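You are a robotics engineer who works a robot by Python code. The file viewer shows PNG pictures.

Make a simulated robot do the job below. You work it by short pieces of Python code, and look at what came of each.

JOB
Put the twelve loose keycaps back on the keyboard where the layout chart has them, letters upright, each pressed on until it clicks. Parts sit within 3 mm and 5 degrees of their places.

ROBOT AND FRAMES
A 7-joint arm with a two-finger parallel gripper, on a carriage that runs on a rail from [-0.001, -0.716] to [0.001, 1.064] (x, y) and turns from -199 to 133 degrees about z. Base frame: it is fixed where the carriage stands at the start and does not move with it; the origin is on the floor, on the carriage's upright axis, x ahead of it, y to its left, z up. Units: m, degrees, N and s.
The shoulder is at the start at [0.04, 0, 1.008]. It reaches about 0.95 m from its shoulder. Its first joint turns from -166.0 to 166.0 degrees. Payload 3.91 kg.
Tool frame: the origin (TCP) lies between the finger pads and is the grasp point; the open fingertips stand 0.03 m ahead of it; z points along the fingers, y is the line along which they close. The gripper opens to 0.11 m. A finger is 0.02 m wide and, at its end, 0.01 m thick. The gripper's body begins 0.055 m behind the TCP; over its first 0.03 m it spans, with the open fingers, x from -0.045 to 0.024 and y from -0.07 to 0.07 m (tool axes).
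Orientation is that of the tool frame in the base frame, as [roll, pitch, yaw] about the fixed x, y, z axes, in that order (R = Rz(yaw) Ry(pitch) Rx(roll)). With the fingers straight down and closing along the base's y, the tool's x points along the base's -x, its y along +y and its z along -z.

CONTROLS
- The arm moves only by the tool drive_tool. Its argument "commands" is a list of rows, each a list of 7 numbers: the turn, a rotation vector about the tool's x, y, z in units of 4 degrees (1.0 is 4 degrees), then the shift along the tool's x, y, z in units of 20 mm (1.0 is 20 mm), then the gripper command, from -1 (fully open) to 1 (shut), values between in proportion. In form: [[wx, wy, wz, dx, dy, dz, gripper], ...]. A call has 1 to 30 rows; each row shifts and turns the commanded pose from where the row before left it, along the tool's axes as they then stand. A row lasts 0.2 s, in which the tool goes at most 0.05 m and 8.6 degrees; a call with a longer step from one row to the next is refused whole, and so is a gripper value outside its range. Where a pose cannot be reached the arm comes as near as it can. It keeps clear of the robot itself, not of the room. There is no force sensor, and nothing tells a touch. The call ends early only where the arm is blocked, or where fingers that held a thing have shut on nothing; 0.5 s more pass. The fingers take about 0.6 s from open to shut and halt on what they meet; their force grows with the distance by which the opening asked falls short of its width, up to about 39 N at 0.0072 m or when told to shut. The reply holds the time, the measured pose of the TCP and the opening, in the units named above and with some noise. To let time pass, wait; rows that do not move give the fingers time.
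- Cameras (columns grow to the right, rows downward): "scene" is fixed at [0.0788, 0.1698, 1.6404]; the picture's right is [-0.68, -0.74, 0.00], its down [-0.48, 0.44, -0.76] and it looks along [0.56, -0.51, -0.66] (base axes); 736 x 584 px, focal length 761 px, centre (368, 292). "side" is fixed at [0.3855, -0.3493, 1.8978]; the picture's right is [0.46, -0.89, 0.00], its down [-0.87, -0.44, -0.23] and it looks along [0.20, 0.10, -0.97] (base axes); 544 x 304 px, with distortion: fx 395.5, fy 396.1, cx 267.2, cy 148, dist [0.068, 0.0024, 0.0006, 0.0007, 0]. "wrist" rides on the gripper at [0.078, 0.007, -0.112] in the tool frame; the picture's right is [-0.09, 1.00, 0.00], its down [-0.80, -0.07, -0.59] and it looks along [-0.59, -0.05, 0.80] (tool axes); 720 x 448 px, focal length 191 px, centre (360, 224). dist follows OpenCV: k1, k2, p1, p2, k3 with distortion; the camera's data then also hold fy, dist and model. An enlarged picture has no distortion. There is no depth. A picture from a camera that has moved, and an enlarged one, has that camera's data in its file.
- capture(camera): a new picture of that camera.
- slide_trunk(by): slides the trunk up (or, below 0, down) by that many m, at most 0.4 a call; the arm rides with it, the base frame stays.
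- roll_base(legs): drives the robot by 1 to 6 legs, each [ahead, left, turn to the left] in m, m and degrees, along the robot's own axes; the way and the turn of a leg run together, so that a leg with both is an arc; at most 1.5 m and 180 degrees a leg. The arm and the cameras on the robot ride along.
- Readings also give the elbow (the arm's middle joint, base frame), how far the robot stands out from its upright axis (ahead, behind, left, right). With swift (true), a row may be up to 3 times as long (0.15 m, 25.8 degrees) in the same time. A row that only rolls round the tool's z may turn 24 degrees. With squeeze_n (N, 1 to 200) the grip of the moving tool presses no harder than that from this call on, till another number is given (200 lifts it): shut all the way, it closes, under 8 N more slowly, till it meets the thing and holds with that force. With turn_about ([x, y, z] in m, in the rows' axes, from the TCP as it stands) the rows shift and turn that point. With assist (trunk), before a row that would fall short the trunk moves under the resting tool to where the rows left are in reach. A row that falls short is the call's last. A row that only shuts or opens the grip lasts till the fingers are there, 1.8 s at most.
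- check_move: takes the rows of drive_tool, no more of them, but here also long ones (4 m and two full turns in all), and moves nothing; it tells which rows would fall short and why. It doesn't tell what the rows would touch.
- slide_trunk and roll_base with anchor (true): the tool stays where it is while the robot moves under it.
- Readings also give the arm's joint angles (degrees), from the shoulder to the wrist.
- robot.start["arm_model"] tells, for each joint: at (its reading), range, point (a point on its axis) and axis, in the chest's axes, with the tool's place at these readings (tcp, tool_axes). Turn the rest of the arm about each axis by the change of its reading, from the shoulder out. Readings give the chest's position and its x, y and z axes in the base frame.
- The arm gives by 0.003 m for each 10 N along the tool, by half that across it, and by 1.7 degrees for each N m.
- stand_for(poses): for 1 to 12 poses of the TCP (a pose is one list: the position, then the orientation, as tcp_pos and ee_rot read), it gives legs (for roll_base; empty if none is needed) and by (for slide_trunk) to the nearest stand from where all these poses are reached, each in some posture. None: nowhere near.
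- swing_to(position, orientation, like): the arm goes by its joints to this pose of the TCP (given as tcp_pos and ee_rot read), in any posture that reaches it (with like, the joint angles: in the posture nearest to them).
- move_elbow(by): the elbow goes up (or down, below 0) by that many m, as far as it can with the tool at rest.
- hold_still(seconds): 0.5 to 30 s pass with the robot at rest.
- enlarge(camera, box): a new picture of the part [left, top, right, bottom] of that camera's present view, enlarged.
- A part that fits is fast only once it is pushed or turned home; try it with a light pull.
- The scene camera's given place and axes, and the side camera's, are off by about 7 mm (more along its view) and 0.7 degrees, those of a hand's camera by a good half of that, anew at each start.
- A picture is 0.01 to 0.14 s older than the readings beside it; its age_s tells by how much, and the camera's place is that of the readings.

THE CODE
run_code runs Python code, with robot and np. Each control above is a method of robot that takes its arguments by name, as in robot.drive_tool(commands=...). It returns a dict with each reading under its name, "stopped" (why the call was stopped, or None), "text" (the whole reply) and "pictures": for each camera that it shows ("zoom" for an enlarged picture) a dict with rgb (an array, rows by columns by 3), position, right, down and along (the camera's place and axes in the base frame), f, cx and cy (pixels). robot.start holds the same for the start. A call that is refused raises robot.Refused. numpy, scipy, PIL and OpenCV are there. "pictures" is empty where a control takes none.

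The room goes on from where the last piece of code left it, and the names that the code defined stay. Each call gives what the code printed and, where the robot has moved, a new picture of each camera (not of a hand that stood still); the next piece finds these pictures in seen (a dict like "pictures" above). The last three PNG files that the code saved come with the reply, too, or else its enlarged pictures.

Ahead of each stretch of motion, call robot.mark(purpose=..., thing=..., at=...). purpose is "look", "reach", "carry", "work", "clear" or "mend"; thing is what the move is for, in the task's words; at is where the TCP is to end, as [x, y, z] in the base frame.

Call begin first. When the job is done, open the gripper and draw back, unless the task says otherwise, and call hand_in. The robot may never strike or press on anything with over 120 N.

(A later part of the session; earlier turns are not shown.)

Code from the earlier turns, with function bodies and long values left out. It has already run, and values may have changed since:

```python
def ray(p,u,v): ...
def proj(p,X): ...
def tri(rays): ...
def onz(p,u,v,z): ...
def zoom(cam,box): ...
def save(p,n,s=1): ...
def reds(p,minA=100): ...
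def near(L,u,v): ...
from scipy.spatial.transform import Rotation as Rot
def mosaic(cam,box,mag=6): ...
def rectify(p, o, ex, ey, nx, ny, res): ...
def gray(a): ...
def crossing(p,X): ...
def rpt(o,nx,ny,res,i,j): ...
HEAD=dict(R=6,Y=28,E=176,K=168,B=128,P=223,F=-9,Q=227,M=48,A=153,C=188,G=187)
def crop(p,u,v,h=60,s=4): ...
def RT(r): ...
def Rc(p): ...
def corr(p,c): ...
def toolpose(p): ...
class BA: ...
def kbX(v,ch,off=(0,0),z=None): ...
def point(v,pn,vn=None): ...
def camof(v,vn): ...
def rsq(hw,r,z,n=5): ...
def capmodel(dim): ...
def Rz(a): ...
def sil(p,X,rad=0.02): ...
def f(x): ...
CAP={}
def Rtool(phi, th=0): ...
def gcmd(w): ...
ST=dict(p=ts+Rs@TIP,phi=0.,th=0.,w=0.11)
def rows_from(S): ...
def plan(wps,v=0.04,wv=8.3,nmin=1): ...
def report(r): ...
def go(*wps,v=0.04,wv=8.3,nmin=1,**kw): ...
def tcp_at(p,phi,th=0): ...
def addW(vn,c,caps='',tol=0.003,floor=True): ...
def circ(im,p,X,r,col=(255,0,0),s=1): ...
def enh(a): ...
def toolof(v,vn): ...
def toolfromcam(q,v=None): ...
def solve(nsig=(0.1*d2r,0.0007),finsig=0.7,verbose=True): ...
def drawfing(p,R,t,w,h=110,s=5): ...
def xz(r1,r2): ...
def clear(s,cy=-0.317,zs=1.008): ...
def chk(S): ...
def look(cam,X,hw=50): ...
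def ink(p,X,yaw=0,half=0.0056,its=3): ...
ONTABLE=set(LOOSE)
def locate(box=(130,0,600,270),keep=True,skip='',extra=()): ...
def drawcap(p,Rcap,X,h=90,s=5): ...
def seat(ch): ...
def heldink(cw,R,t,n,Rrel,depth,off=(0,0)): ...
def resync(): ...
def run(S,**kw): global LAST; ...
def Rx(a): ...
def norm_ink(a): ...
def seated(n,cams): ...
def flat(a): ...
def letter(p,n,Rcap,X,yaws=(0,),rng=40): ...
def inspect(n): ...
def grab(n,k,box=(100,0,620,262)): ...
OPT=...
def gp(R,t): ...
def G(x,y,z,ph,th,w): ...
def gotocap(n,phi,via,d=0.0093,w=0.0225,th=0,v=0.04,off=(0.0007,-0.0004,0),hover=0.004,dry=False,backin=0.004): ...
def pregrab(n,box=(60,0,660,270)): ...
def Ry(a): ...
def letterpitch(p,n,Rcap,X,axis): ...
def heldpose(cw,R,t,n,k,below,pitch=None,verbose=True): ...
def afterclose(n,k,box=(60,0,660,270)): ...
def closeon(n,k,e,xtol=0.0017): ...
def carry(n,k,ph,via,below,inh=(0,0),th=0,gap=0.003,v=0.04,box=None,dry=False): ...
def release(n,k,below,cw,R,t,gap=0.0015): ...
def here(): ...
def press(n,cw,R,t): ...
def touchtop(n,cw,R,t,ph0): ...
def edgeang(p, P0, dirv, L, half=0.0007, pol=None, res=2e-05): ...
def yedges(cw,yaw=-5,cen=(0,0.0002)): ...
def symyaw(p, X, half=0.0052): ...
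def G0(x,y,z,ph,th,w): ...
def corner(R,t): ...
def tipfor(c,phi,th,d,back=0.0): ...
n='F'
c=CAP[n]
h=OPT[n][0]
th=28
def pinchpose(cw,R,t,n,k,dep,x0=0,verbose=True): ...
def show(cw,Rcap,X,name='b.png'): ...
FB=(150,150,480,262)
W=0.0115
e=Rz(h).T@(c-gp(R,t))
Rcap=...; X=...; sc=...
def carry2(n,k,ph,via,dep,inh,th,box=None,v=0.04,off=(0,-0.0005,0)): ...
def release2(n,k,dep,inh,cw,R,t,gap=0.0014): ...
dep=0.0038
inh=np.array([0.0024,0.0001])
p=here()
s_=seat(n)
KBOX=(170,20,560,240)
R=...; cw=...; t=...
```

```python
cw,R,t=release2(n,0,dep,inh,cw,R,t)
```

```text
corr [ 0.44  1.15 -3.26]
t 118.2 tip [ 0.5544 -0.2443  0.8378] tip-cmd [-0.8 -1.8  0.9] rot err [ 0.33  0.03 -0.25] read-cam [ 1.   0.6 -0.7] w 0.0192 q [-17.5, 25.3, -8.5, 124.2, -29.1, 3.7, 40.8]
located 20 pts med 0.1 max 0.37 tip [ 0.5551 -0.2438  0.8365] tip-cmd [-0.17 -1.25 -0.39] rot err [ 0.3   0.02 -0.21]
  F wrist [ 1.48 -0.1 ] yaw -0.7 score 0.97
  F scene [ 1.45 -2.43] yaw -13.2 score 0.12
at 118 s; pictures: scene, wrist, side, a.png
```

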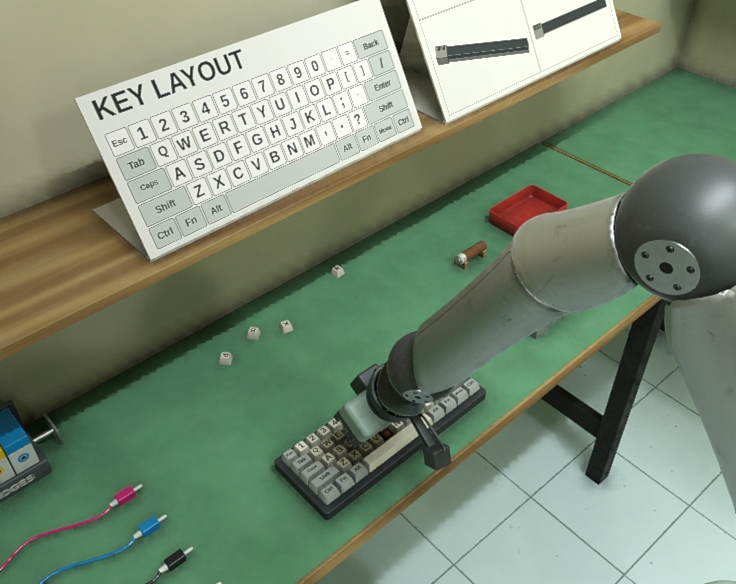

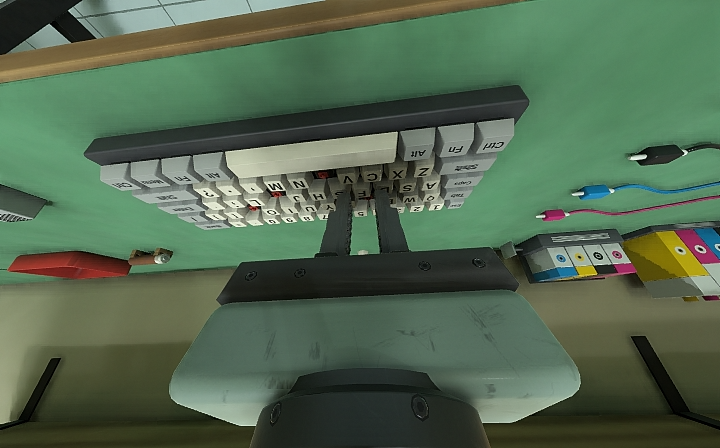

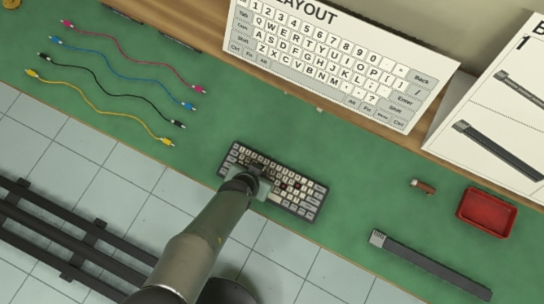

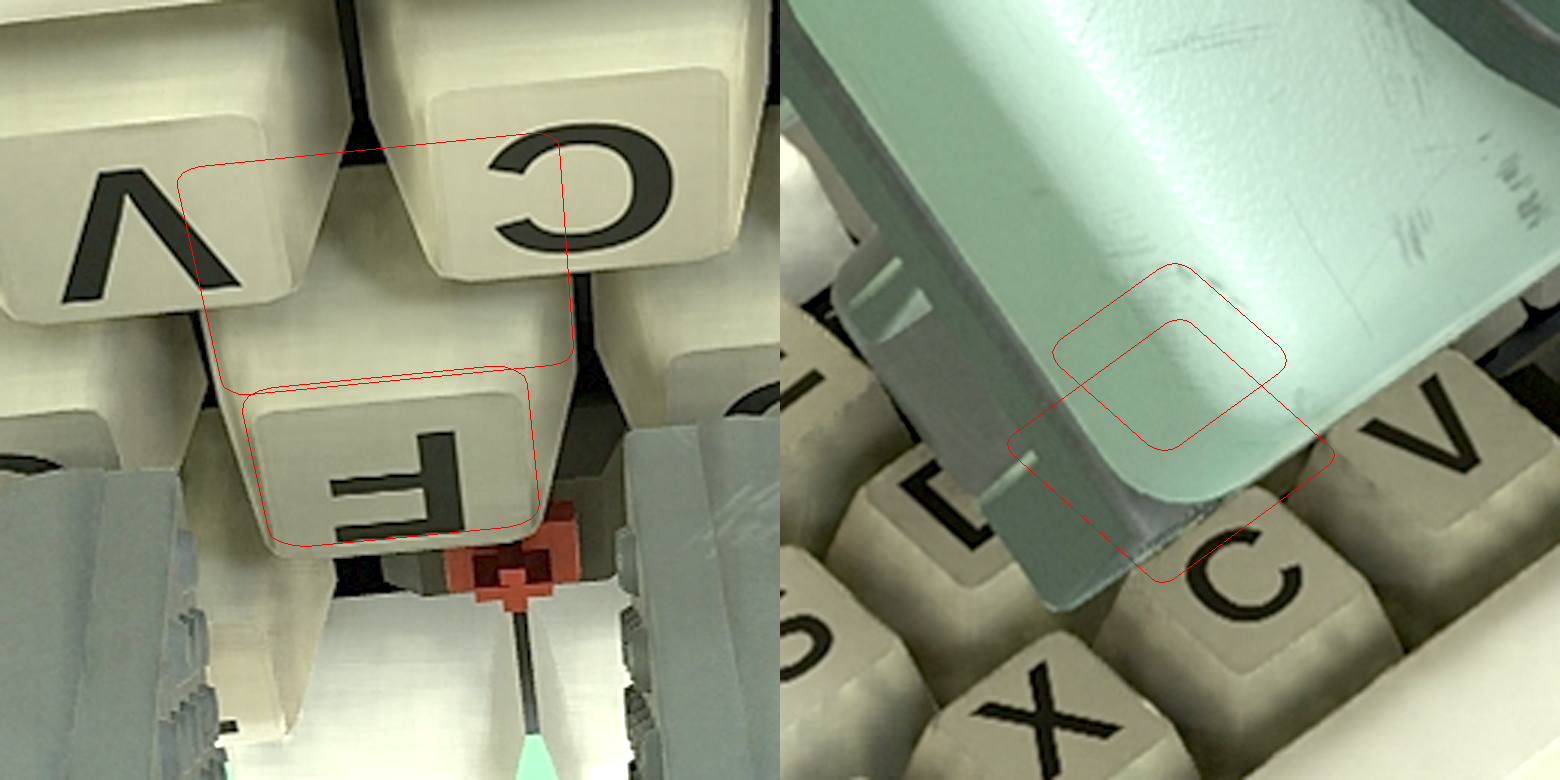

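```python
press('F',cw,R,t)
n='R';c=CAP[n];print(c,HEAD[n],OPT[n],seat(n),FB)
p=ST['p'];h=HEAD[n];th=36
via=[[p[0],p[1],0.838,ST['phi'],0,0],[p[0]+0.03,p[1]-0.025,0.850,0,6,0.020],G(c[0]-0.05,c[1]+0.003,0.832,h-1,th,0.020)]
S=gotocap(n,h,via,th=th,off=(-0.002,-0.0005,-0.0008),d=0.0024,w=0.020,backin=0.008,dry=True)
print(S.round(4))
```

```text
t 120.0 tip [ 0.5479 -0.2446  0.8316] tip-cmd [-0.6 -1.9  4.8] rot err [-0.1   0.09 -0.02] read-cam [-0.8  1.7  0.8] w 0.0001 q [6.7, 34.7, 19.1, 103.6, -15.6, 44.4, 21.8]
located 16 pts med 0.11 max 0.24 tip [ 0.5479 -0.2436  0.8319] tip-cmd [-0.6  -0.85  5.03] rot err [-0.12  0.05 -0.04]
PRESSED F tip-seat [-0.43  0.4   0.42]
[ 0.8521 -0.4613  0.809 ] 6.43663873448981 (np.float64(6.43663873448981), 1) [ 0.5673 -0.2392  0.8315] (150, 150, 480, 262)
{'n': 13, 'reach': np.float64(0.702), 'shelf': np.float64(0.0208), 'wall': np.float64(0.016)} every row is in reach
[[ 0.5485 -0.2427  0.8382 -0.9997  0.0019  0.    ]
 [ 0.5645 -0.2561  0.848  -0.4476  3.3437  0.02  ]
 [ 0.595  -0.2823  0.8499  0.4654  8.8385  0.02  ]
 [ 0.6228 -0.31    0.8496  1.1999 13.8708  0.02  ]
 [ 0.6506 -0.3399  0.8489  1.8821 18.9533  0.02  ]
 [ 0.6787 -0.3701  0.8479  2.5299 23.8216  0.02  ]
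 [ 0.7071 -0.3986  0.8464  3.1615 28.2116  0.02  ]
 [ 0.7362 -0.4235  0.8445  3.7951 31.8587  0.02  ]
 [ 0.7662 -0.443   0.8421  4.4488 34.4989  0.02  ]
 [ 0.7972 -0.4552  0.8392  5.1408 35.8676  0.02  ]
 [ 0.8313 -0.4597  0.8317  6.0117 36.      0.02  ]
 [ 0.8538 -0.4608  0.8199  6.4364 36.      0.02  ]
 [ 0.8622 -0.4599  0.8133  6.4366 36.      0.02  ]]
at 120 s; pictures: scene, wrist, side, 1662_zoom.png, 1663_zoom.png, 1664_zoom.png
```

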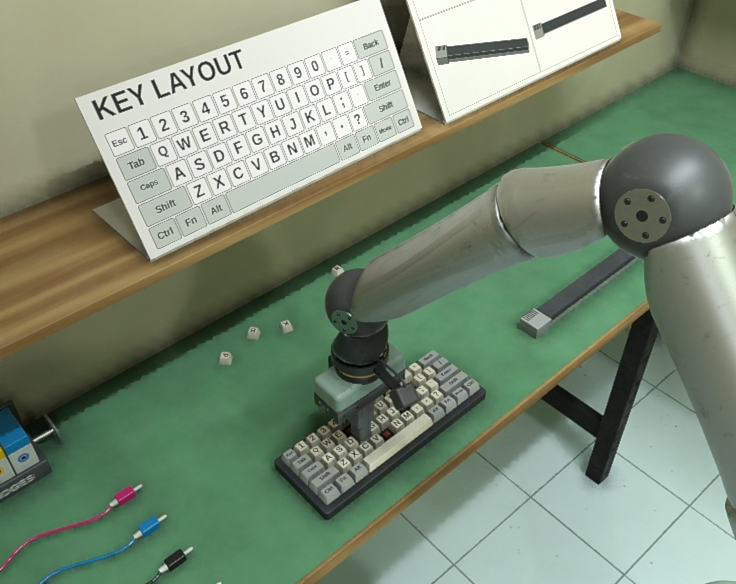

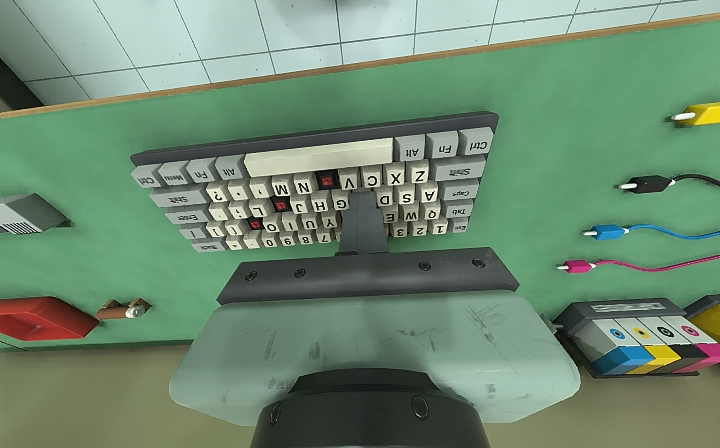

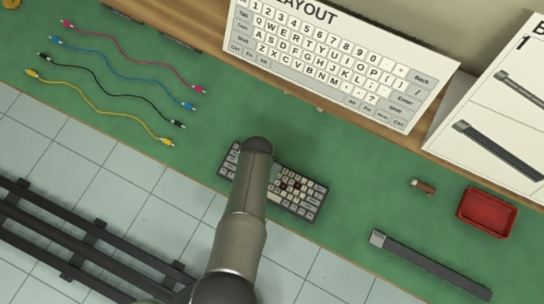

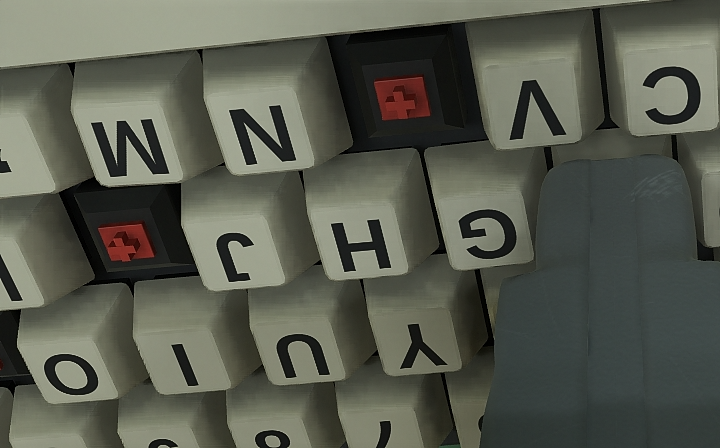

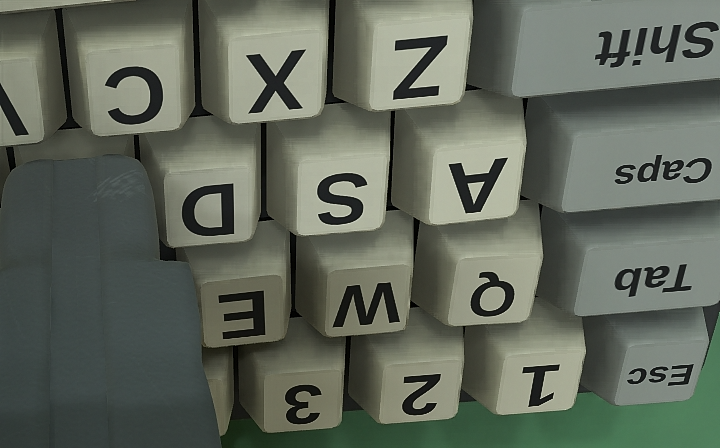

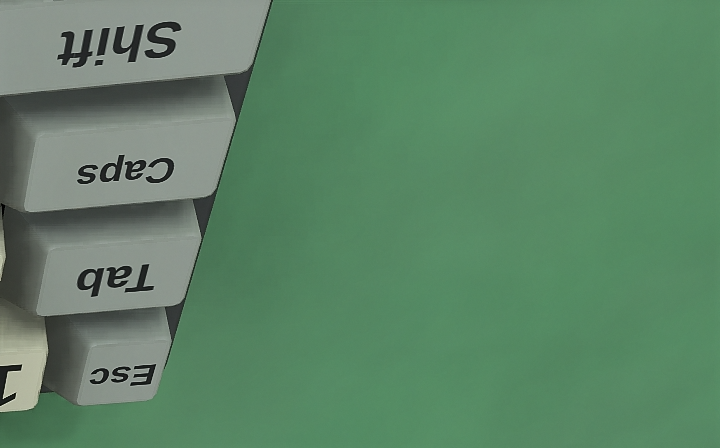

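```python
print([ (j['range']) for j in robot.start['arm_model']['joints']] if 'joints' in robot.start['arm_model'] else robot.start['arm_model'])
for th in (32,33,34,35,36):
    via=[[p[0],p[1],0.838,ST['phi'],0,0],[p[0]+0.03,p[1]-0.025,0.850,0,6,0.020],G(c[0]-0.05,c[1]+0.003,0.832,h-1,th,0.020)]
    S=gotocap(n,h,via,th=th,off=(-0.002,-0.0005,-0.0008),d=0.0024,w=0.020,backin=0.008,dry=True)
    s_=seat(n)
    S2=np.vstack([S,[G(0.82,-0.45,0.826,6,th,W),G(0.75,-0.39,0.84,4,th,W),G(0.67,-0.32,0.847,2,th,W),G(0.63,-0.29,0.847,2,th,W),G(s_[0]+0.025,s_[1]-0.02,0.85,0,th,W),G(s_[0],s_[1],0.844,0,th,W),G(s_[0],s_[1],0.833,0,th,W)]])
    print(th,robot.check_move(commands=rows_from(S2)))
```

```text
{'at': [59.71, 7.51, -7.92, 109.12, 1.15, 63.45, -68.06], 'range': [[-164.0, 164.0], [-84.0, 118.0], [-147.0, 147.0], [2.0, 147.0], [-164.0, 164.0], [-115.0, 115.0], [-172.0, 172.0]], 'point': [[0.04, 0.0, -0.16], [0.04, 0.0, 0.0], [0.0475, -0.0129, 0.113], [0.0793, -0.0776, 0.3718], [0.1248, -0.1885, 0.3542], [0.2065, -0.3917, 0.2447], [0.2065, -0.3917, 0.1747]], 'axis': [[0.0, 0.0, -1.0], [0.8635, 0.5044, 0.0], [0.0659, -0.1128, 0.9914], [0.9241, 0.3816, -0.018], [0.334, -0.8298, -0.447], [0.9277, 0.3734, 0.0], [-0.0001, 0.0001, -1.0]], 'slides': [False, False, False, False, False, False, False], 'tcp': [0.2065, -0.3917, 0.0397], 'tool_axes': [[-1.0, 0.0003, 0.0001], [0.0003, 1.0, 0.0001], [-0.0001, 0.0001, -1.0]]}
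{'n': 14, 'reach': np.float64(0.715), 'shelf': np.float64(0.0095), 'wall': np.float64(0.0152)} every row is in reach
32 {'stopped': None, 'text': 'every row is in reach', 'every row is in reach': '', 'pictures': {}}
{'n': 13, 'reach': np.float64(0.712), 'shelf': np.float64(0.012), 'wall': np.float64(0.0154)} every row is in reach
33 {'stopped': None, 'text': 'every row is in reach', 'every row is in reach': '', 'pictures': {}}
{'n': 13, 'reach': np.float64(0.709), 'shelf': np.float64(0.0148), 'wall': np.float64(0.0156)} every row is in reach
34 {'stopped': None, 'text': 'every row is in reach', 'every row is in reach': '', 'pictures': {}}
{'n': 13, 'reach': np.float64(0.705), 'shelf': np.float64(0.0178), 'wall': np.float64(0.0158)} every row is in reach
35 {'stopped': None, 'text': 'every row is in reach', 'every row is in reach': '', 'pictures': {}}
{'n': 13, 'reach': np.float64(0.702), 'shelf': np.float64(0.0208), 'wall': np.float64(0.016)} every row is in reach
36 {'stopped': None, 'text': 'every row is in reach', 'every row is in reach': '', 'pictures': {}}
at 120 s; pictures: scene, wrist, side
```

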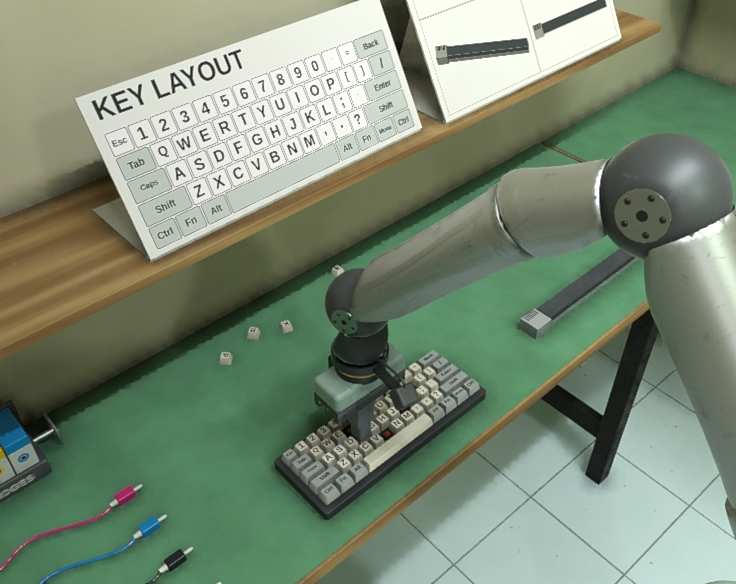

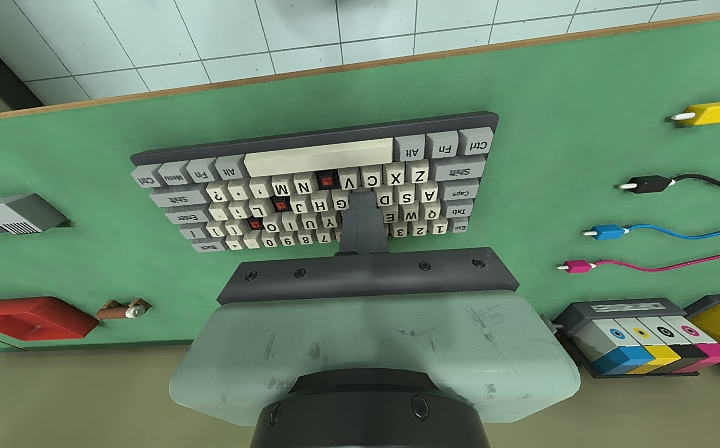

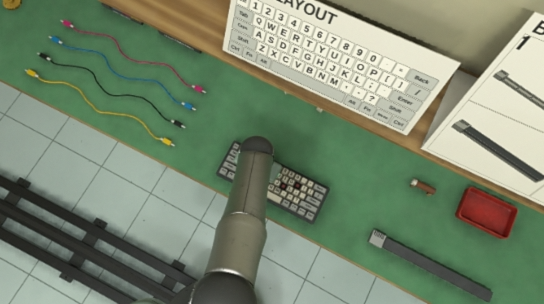

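```python
th=35
via=[[p[0],p[1],0.838,ST['phi'],0,0],[p[0]+0.03,p[1]-0.025,0.850,0,6,0.020],G(c[0]-0.05,c[1]-0.001,0.830,h-1,th,0.020)]
gotocap(n,h,via,th=th,off=(-0.002,-0.0005,-0.0008),d=0.0022,w=0.020,backin=0.008)
e=pregrab(n)
```

```text
{'n': 14, 'reach': np.float64(0.705), 'shelf': np.float64(0.0187), 'wall': np.float64(0.0158)} every row is in reach
t 123.3 tip [ 0.8598 -0.462   0.8122] tip-cmd [-2.5 -2.2 -1.1] rot err [ 0.23  0.31 -0.34] read-cam [-0.3  1.6  3.2] w 0.02 q [24.0, 68.7, 27.4, 48.8, -19.0, 33.3, -13.6]
located 3 pts med 0.14 max 0.14 tip [ 0.8595 -0.4612  0.8133] tip-cmd [-2.81 -1.29 -0.08] rot err [ 0.26  0.24 -0.32]
cap-grip [0.91 0.62 1.45]
  F scene [-0.32 -0.15] yaw -0.7 score 1.0
at 123 s; pictures: scene, wrist, side, a.png
```

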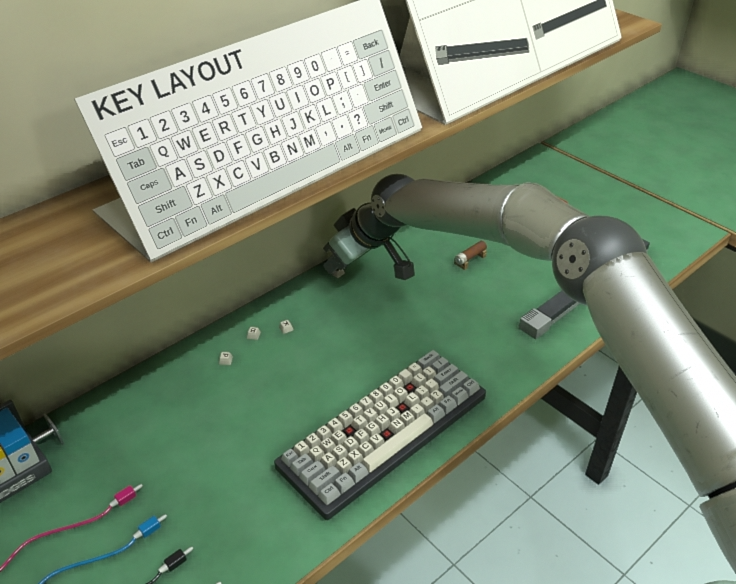

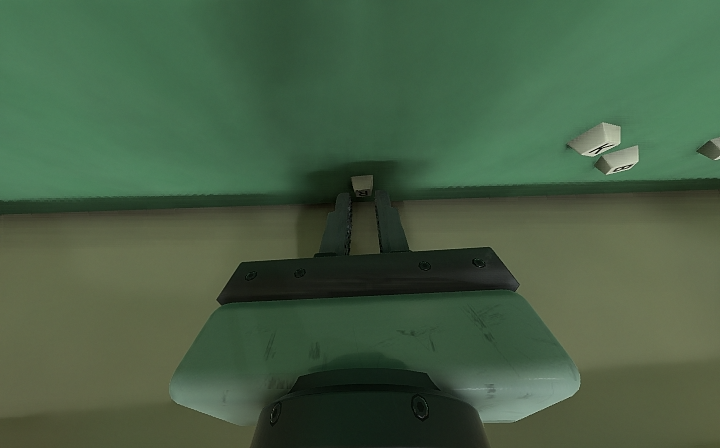

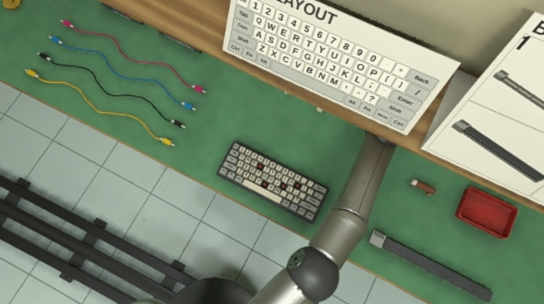

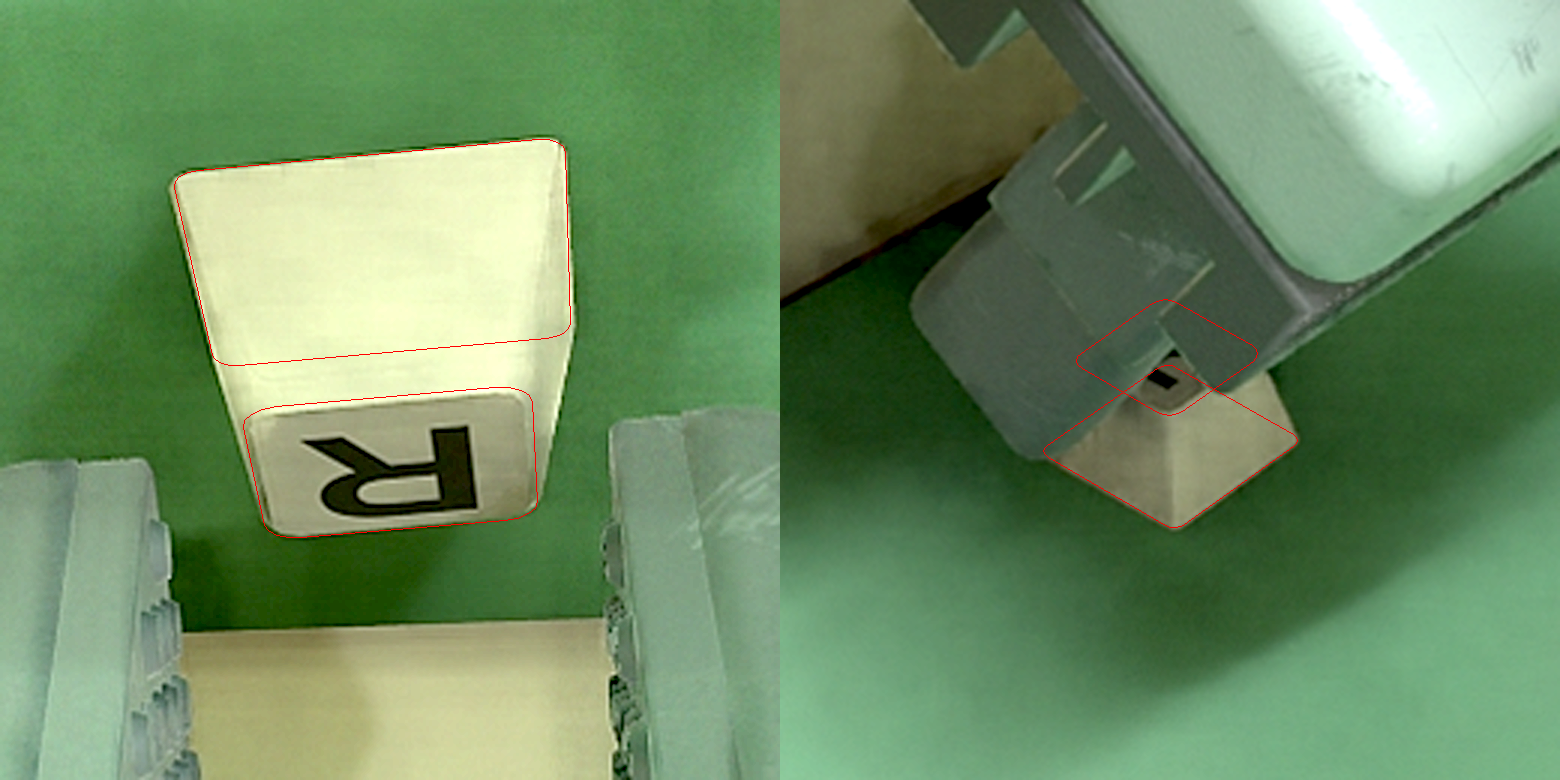

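```python
p=ST['p']+Rz(h)@np.array([0,e[1],-0.0011])
ONTABLE.discard(n)
run([np.r_[p,h,th,0.020],np.r_[p,h,th,W]])
cw,R,t=locate(box=(240,100,720,260))
dep=0.0031
Rcap,X,y,sc,e2=pinchpose(cw,R,t,n,0,dep,0.001);print((X-c)*1000)
show(cw,Rcap,X)
```

```text
t 124.2 tip [ 0.8606 -0.4603  0.8114] tip-cmd [-1.6 -1.  -0.8] rot err [ 0.33  0.23 -0.36] read-cam [-0.5  0.1  2. ] w 0.0137 q [23.9, 68.8, 27.3, 48.7, -19.1, 33.1, -13.4]
located 2 pts med 0.03 max 0.04 tip [ 0.86  -0.46   0.811] tip-cmd [-2.17 -0.68 -1.25] rot err [ 0.3   0.26 -0.32]
pinched: top centre in hand [1.21 0.18 3.1 ] yaw 1.09 score 0.93 pitch -0.9
[ 0.9354  0.7994 -0.618 ]
at 124 s; pictures: scene, wrist, side, b.png
```

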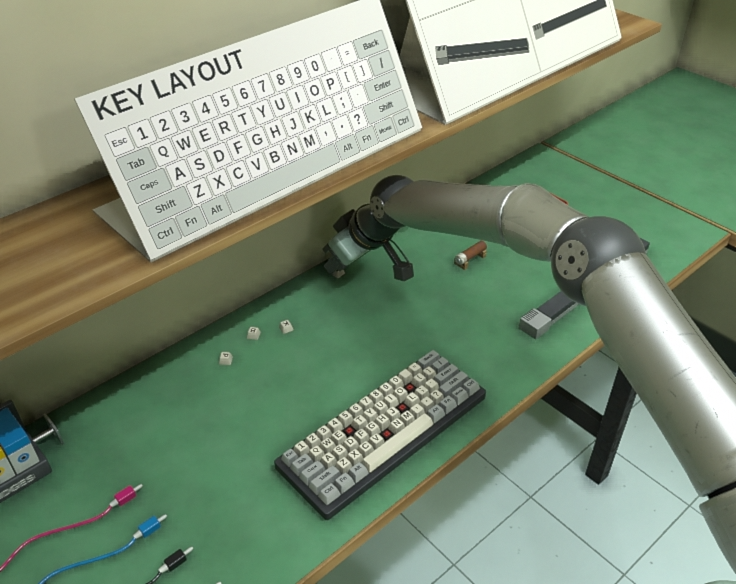

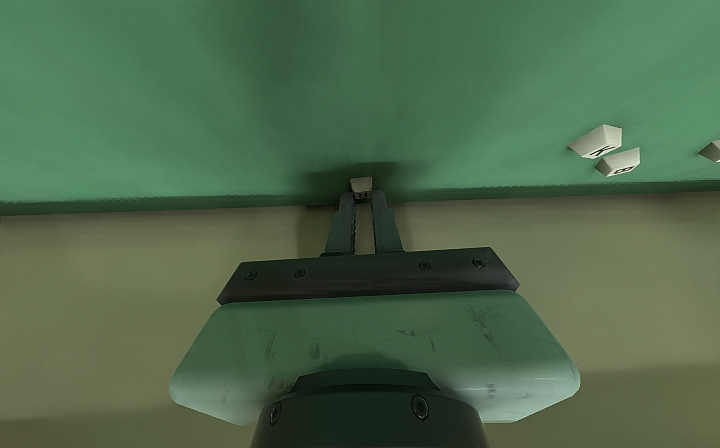

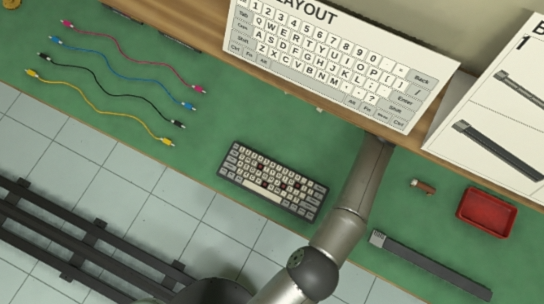

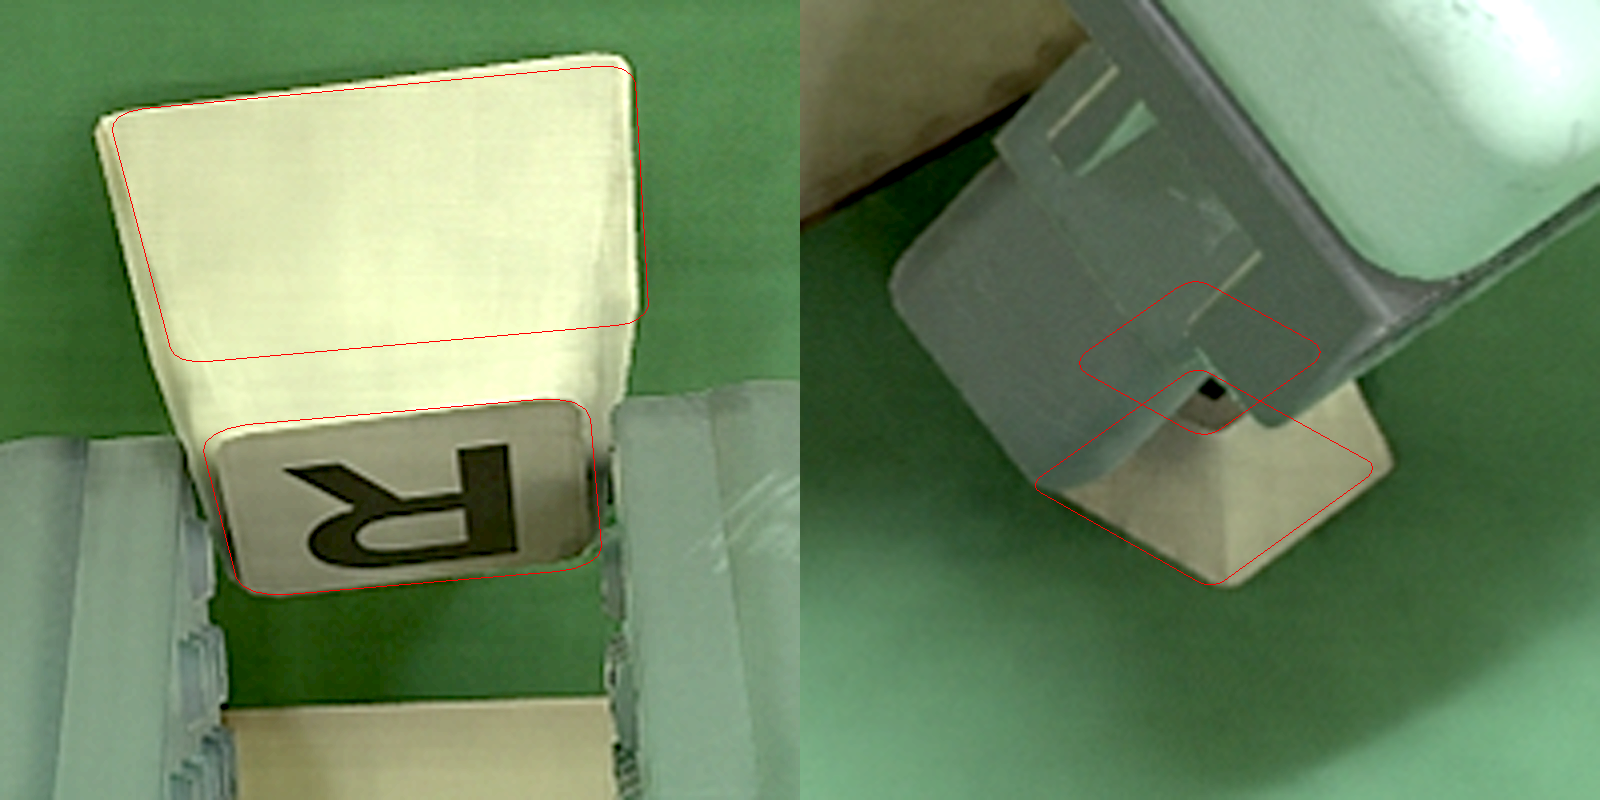

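```python
dep=0.0037
Rcap,X,y,sc,e2=pinchpose(cw,R,t,n,0,dep,0.0004);inh=[e2[0],e2[1]]
s_=seat(n);ph=-0.6
via=[G(c[0]-0.02,c[1]+0.012,0.826,h-0.5,th,W),G(0.67,-0.32,0.847,1.5,th,W),G(s_[0]+0.025,s_[1]-0.018,0.851,ph,th,W)]
cw,R,t=carry2(n,0,ph,via,dep,inh,th,off=(-0.0003,-0.0012,0))
```

```text
pinched: top centre in hand [0.01 0.21 3.7 ] yaw 1.22 score 0.94 pitch -0.7
{'n': 13, 'reach': np.float64(0.696), 'shelf': np.float64(0.0145), 'wall': np.float64(0.0244)} every row is in reach
t 127.3 tip [ 0.575  -0.2404  0.8414] tip-cmd [-0.8 -2.   0.2] rot err [ 0.    0.29 -0.06] read-cam [-1.   0.8  1.3] w 0.0136 q [-27.4, 27.4, -19.2, 124.9, -11.2, -5.0, 25.2]
located 23 pts med 0.13 max 0.48 tip [ 0.5746 -0.2395  0.8408] tip-cmd [-1.22 -1.13 -0.39] rot err [0.02 0.27 0.05]
pinched: top centre in hand [-0.16  0.21  3.7 ] yaw 1.38 score 0.95 pitch -0.6
top-seat [-1.0964  0.0662  7.3483] world yaw [0.02 0.27 0.83]
at 127 s; pictures: scene, wrist, side, b.png
```

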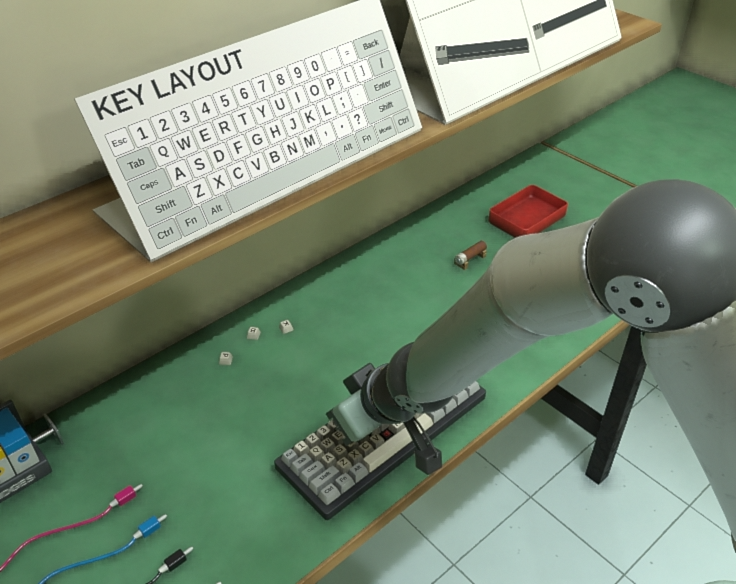

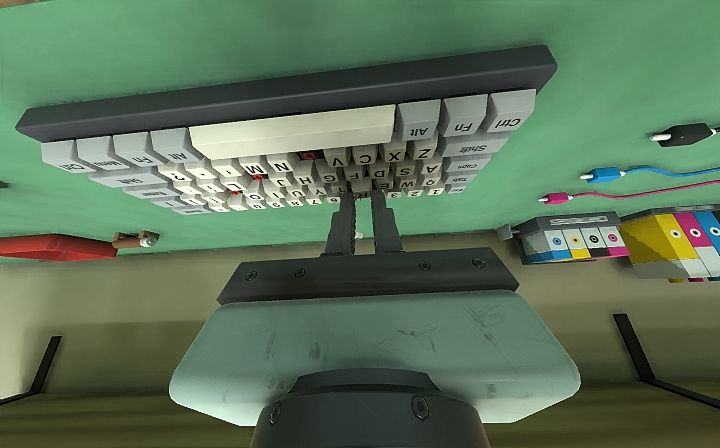

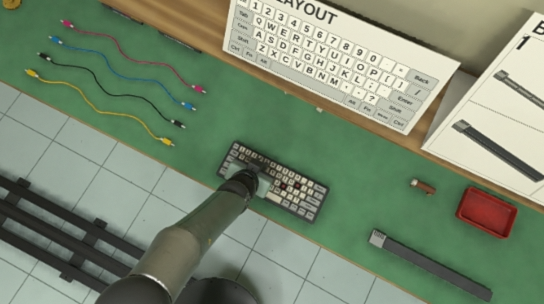

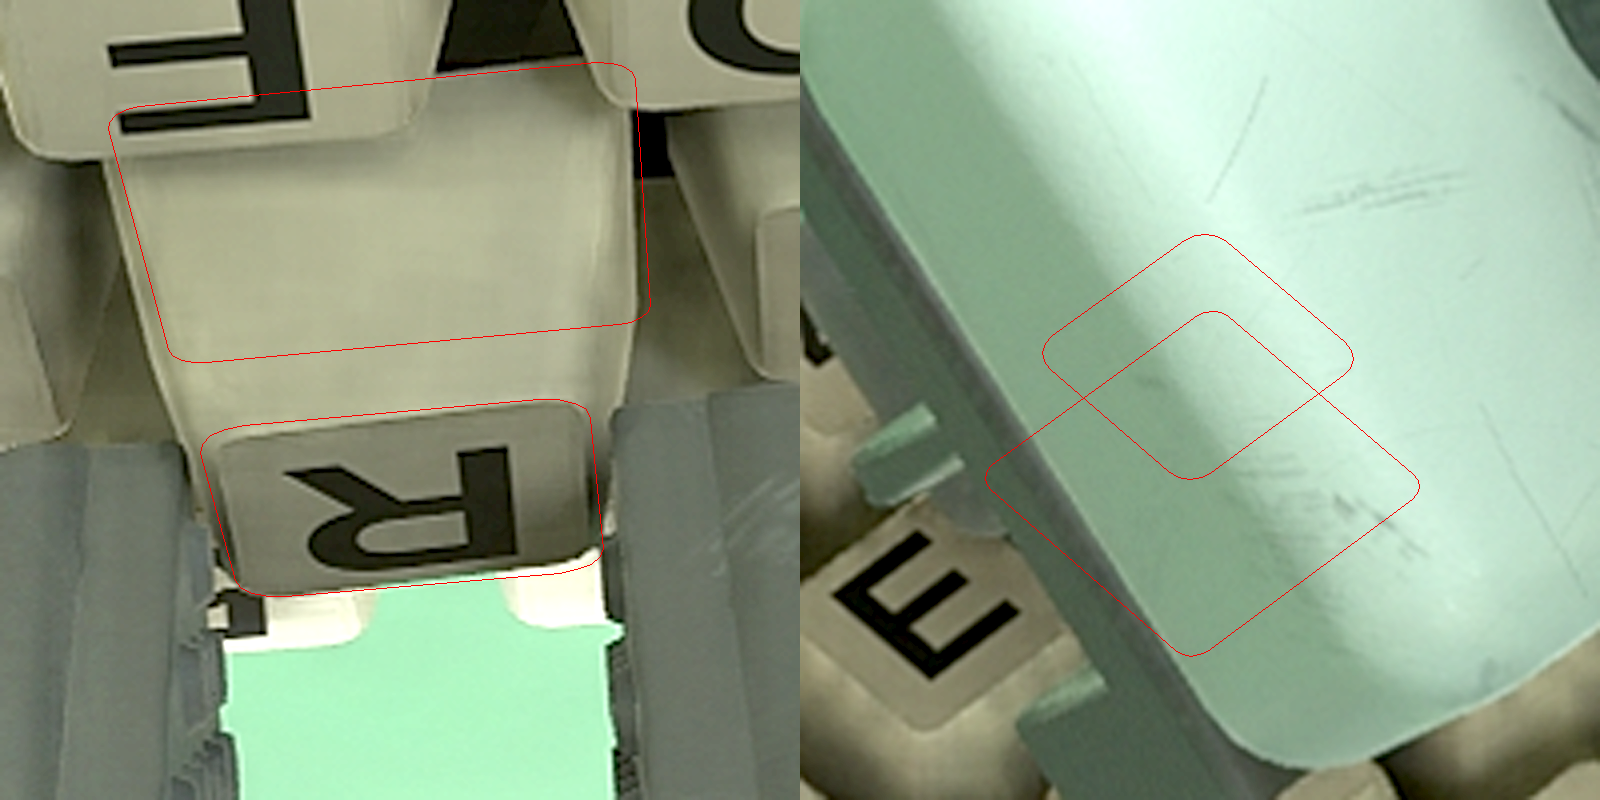

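```python
cw,R,t=release2(n,0,dep,inh,cw,R,t)
```

```text
corr [ 1.1  -0.07 -2.25]
t 128.1 tip [ 0.5765 -0.2397  0.839 ] tip-cmd [-0.4 -1.3  0.1] rot err [0.03 0.33 0.07] read-cam [1.3 0.1 1. ] w 0.0193 q [-27.2, 27.9, -19.0, 124.6, -11.2, -5.2, 25.2]
located 22 pts med 0.12 max 0.63 tip [ 0.5765 -0.2389  0.8382] tip-cmd [-0.42 -0.54 -0.7 ] rot err [0.01 0.3  0.06]
  R wrist [ 1.73 -0.17] yaw -1.2 score 0.95
  R scene [1.28 5.36] yaw -2.8 score 0.5
at 128 s; pictures: scene, wrist, side, a.png
```

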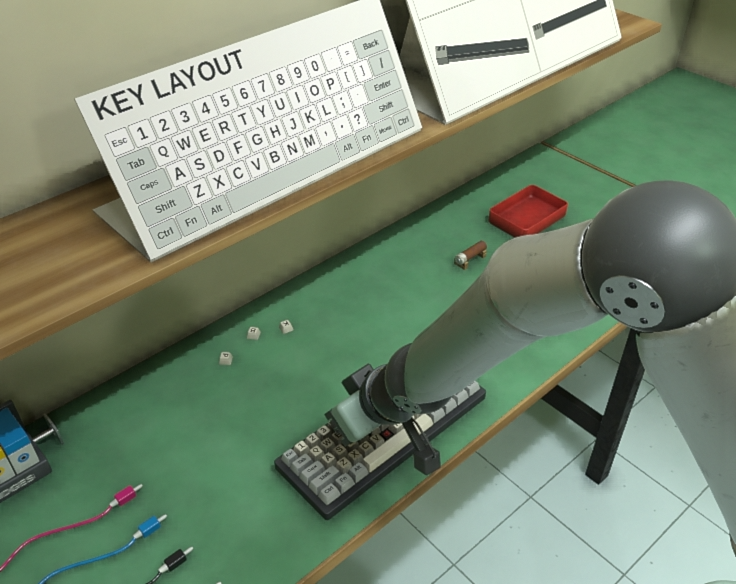

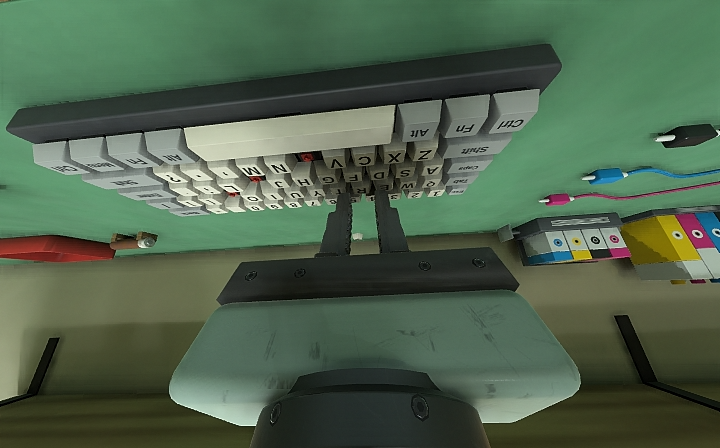

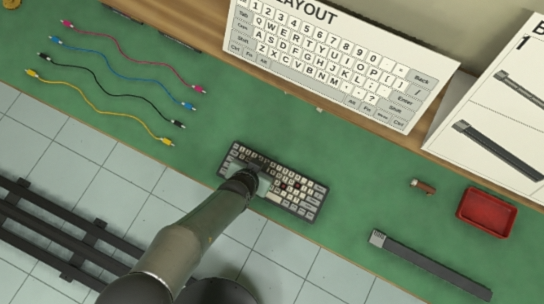

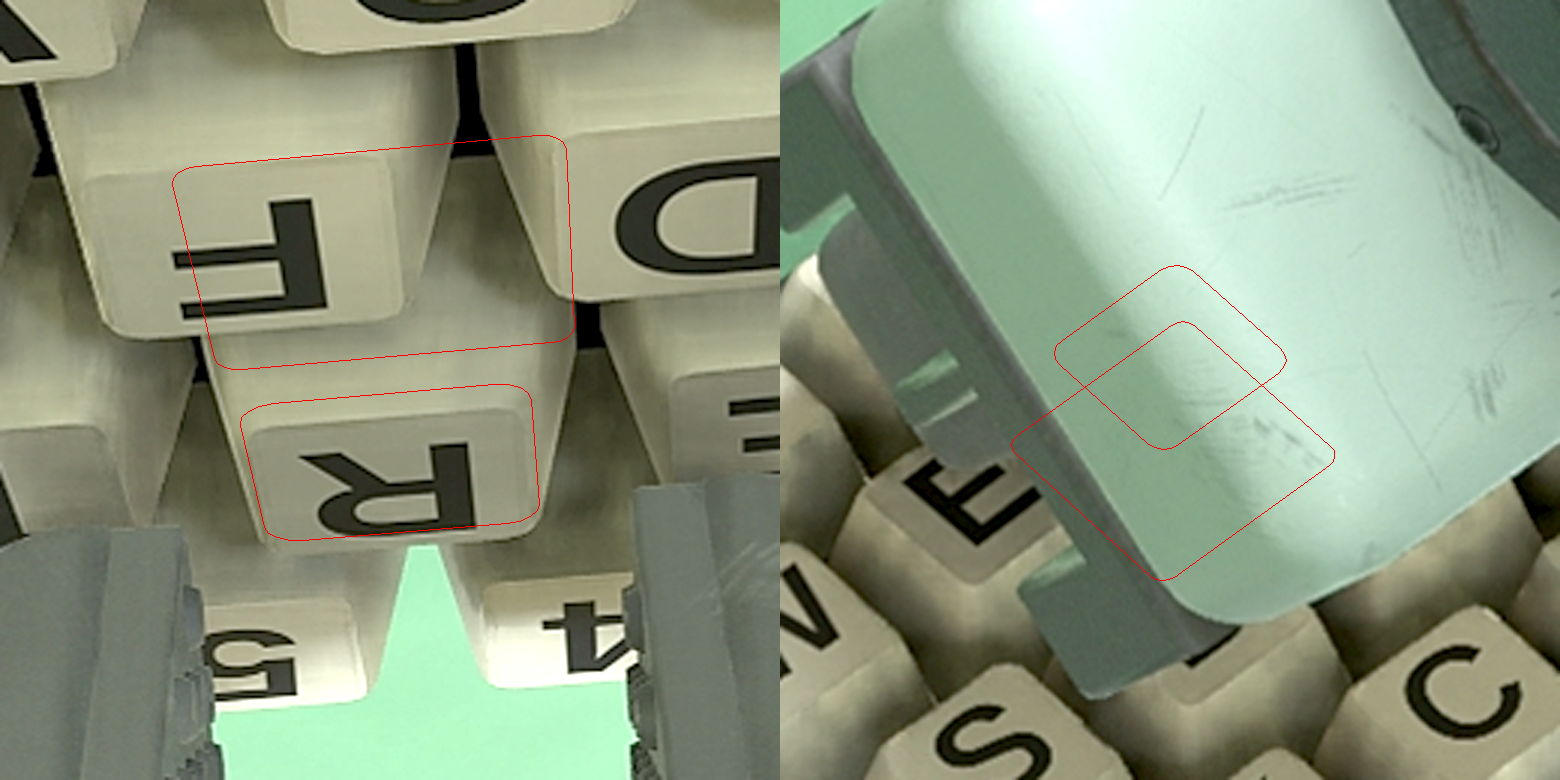

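```python
press('R',cw,R,t)
n='B';c=CAP[n];print(c,HEAD[n],OPT[n],seat(n))
p=ST['p'];h=OPT[n][0]
for th in (34,35,36,37,38):
    u=Rz(h)[:,0]
    via=[[p[0],p[1],0.838,ST['phi'],0,0],[p[0]+0.03,p[1]-0.008,0.850,5,6,0.020],G(c[0]-0.05,c[1]-0.022,0.832,h-4,th,0.020)]
    S=gotocap(n,h,via,th=th,off=(-0.002,-0.001,-0.0008),d=0.0028,w=0.020,backin=0.008,dry=True)
print(S.round(4))
```

```text
t 130.1 tip [ 0.5671 -0.2399  0.8326] tip-cmd [-0.6 -1.2  5.4] rot err [0.18 0.   0.04] read-cam [0.3 0.1 0.8] w 0.0 q [-3.2, 35.7, 6.2, 99.4, -4.9, 45.2, 12.6]
located 22 pts med 0.1 max 0.4 tip [ 0.5678 -0.2404  0.8319] tip-cmd [ 0.06 -1.65  4.72] rot err [ 0.16 -0.04  0.02]
PRESSED R tip-seat [ 0.48 -1.11  0.42]
[ 0.8262 -0.2657  0.809 ] 128.06447645957712 (np.float64(38.06447645957712), 1) [ 0.5294 -0.2724  0.8315]
{'n': 12, 'reach': np.float64(0.691), 'shelf': np.float64(0.012), 'wall': np.float64(0.0324)} every row is in reach
{'n': 12, 'reach': np.float64(0.688), 'shelf': np.float64(0.0147), 'wall': np.float64(0.0325)} every row is in reach
{'n': 12, 'reach': np.float64(0.685), 'shelf': np.float64(0.0174), 'wall': np.float64(0.0327)} every row is in reach
{'n': 12, 'reach': np.float64(0.683), 'shelf': np.float64(0.0202), 'wall': np.float64(0.0329)} every row is in reach
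{'n': 12, 'reach': np.float64(0.68), 'shelf': np.float64(0.0231), 'wall': np.float64(0.033)} every row is in reach
[[ 0.5677 -0.2387  0.8373 -0.6     0.      0.    ]
 [ 0.5794 -0.2419  0.8467  1.618   2.3683  0.02  ]
 [ 0.6086 -0.2494  0.85    6.9038  8.1477  0.02  ]
 [ 0.6361 -0.2565  0.8494 11.771  14.1879  0.02  ]
 [ 0.6647 -0.2641  0.8483 16.7802 20.774   0.02  ]
 [ 0.6941 -0.2713  0.8467 21.7201 27.177   0.02  ]
 [ 0.7238 -0.2774  0.8444 26.3796 32.6681  0.02  ]
 [ 0.7533 -0.2817  0.8416 30.5475 36.5186  0.02  ]
 [ 0.7822 -0.2833  0.8382 34.0124 37.9995  0.02  ]
 [ 0.8122 -0.274   0.829  37.1646 38.      0.02  ]
 [ 0.8288 -0.2643  0.8194 38.0645 38.      0.02  ]
 [ 0.8344 -0.2598  0.8132 38.0645 38.      0.02  ]]
at 130 s; pictures: scene, wrist, side, 1783_zoom.png, 1784_zoom.png, 1785_zoom.png
```

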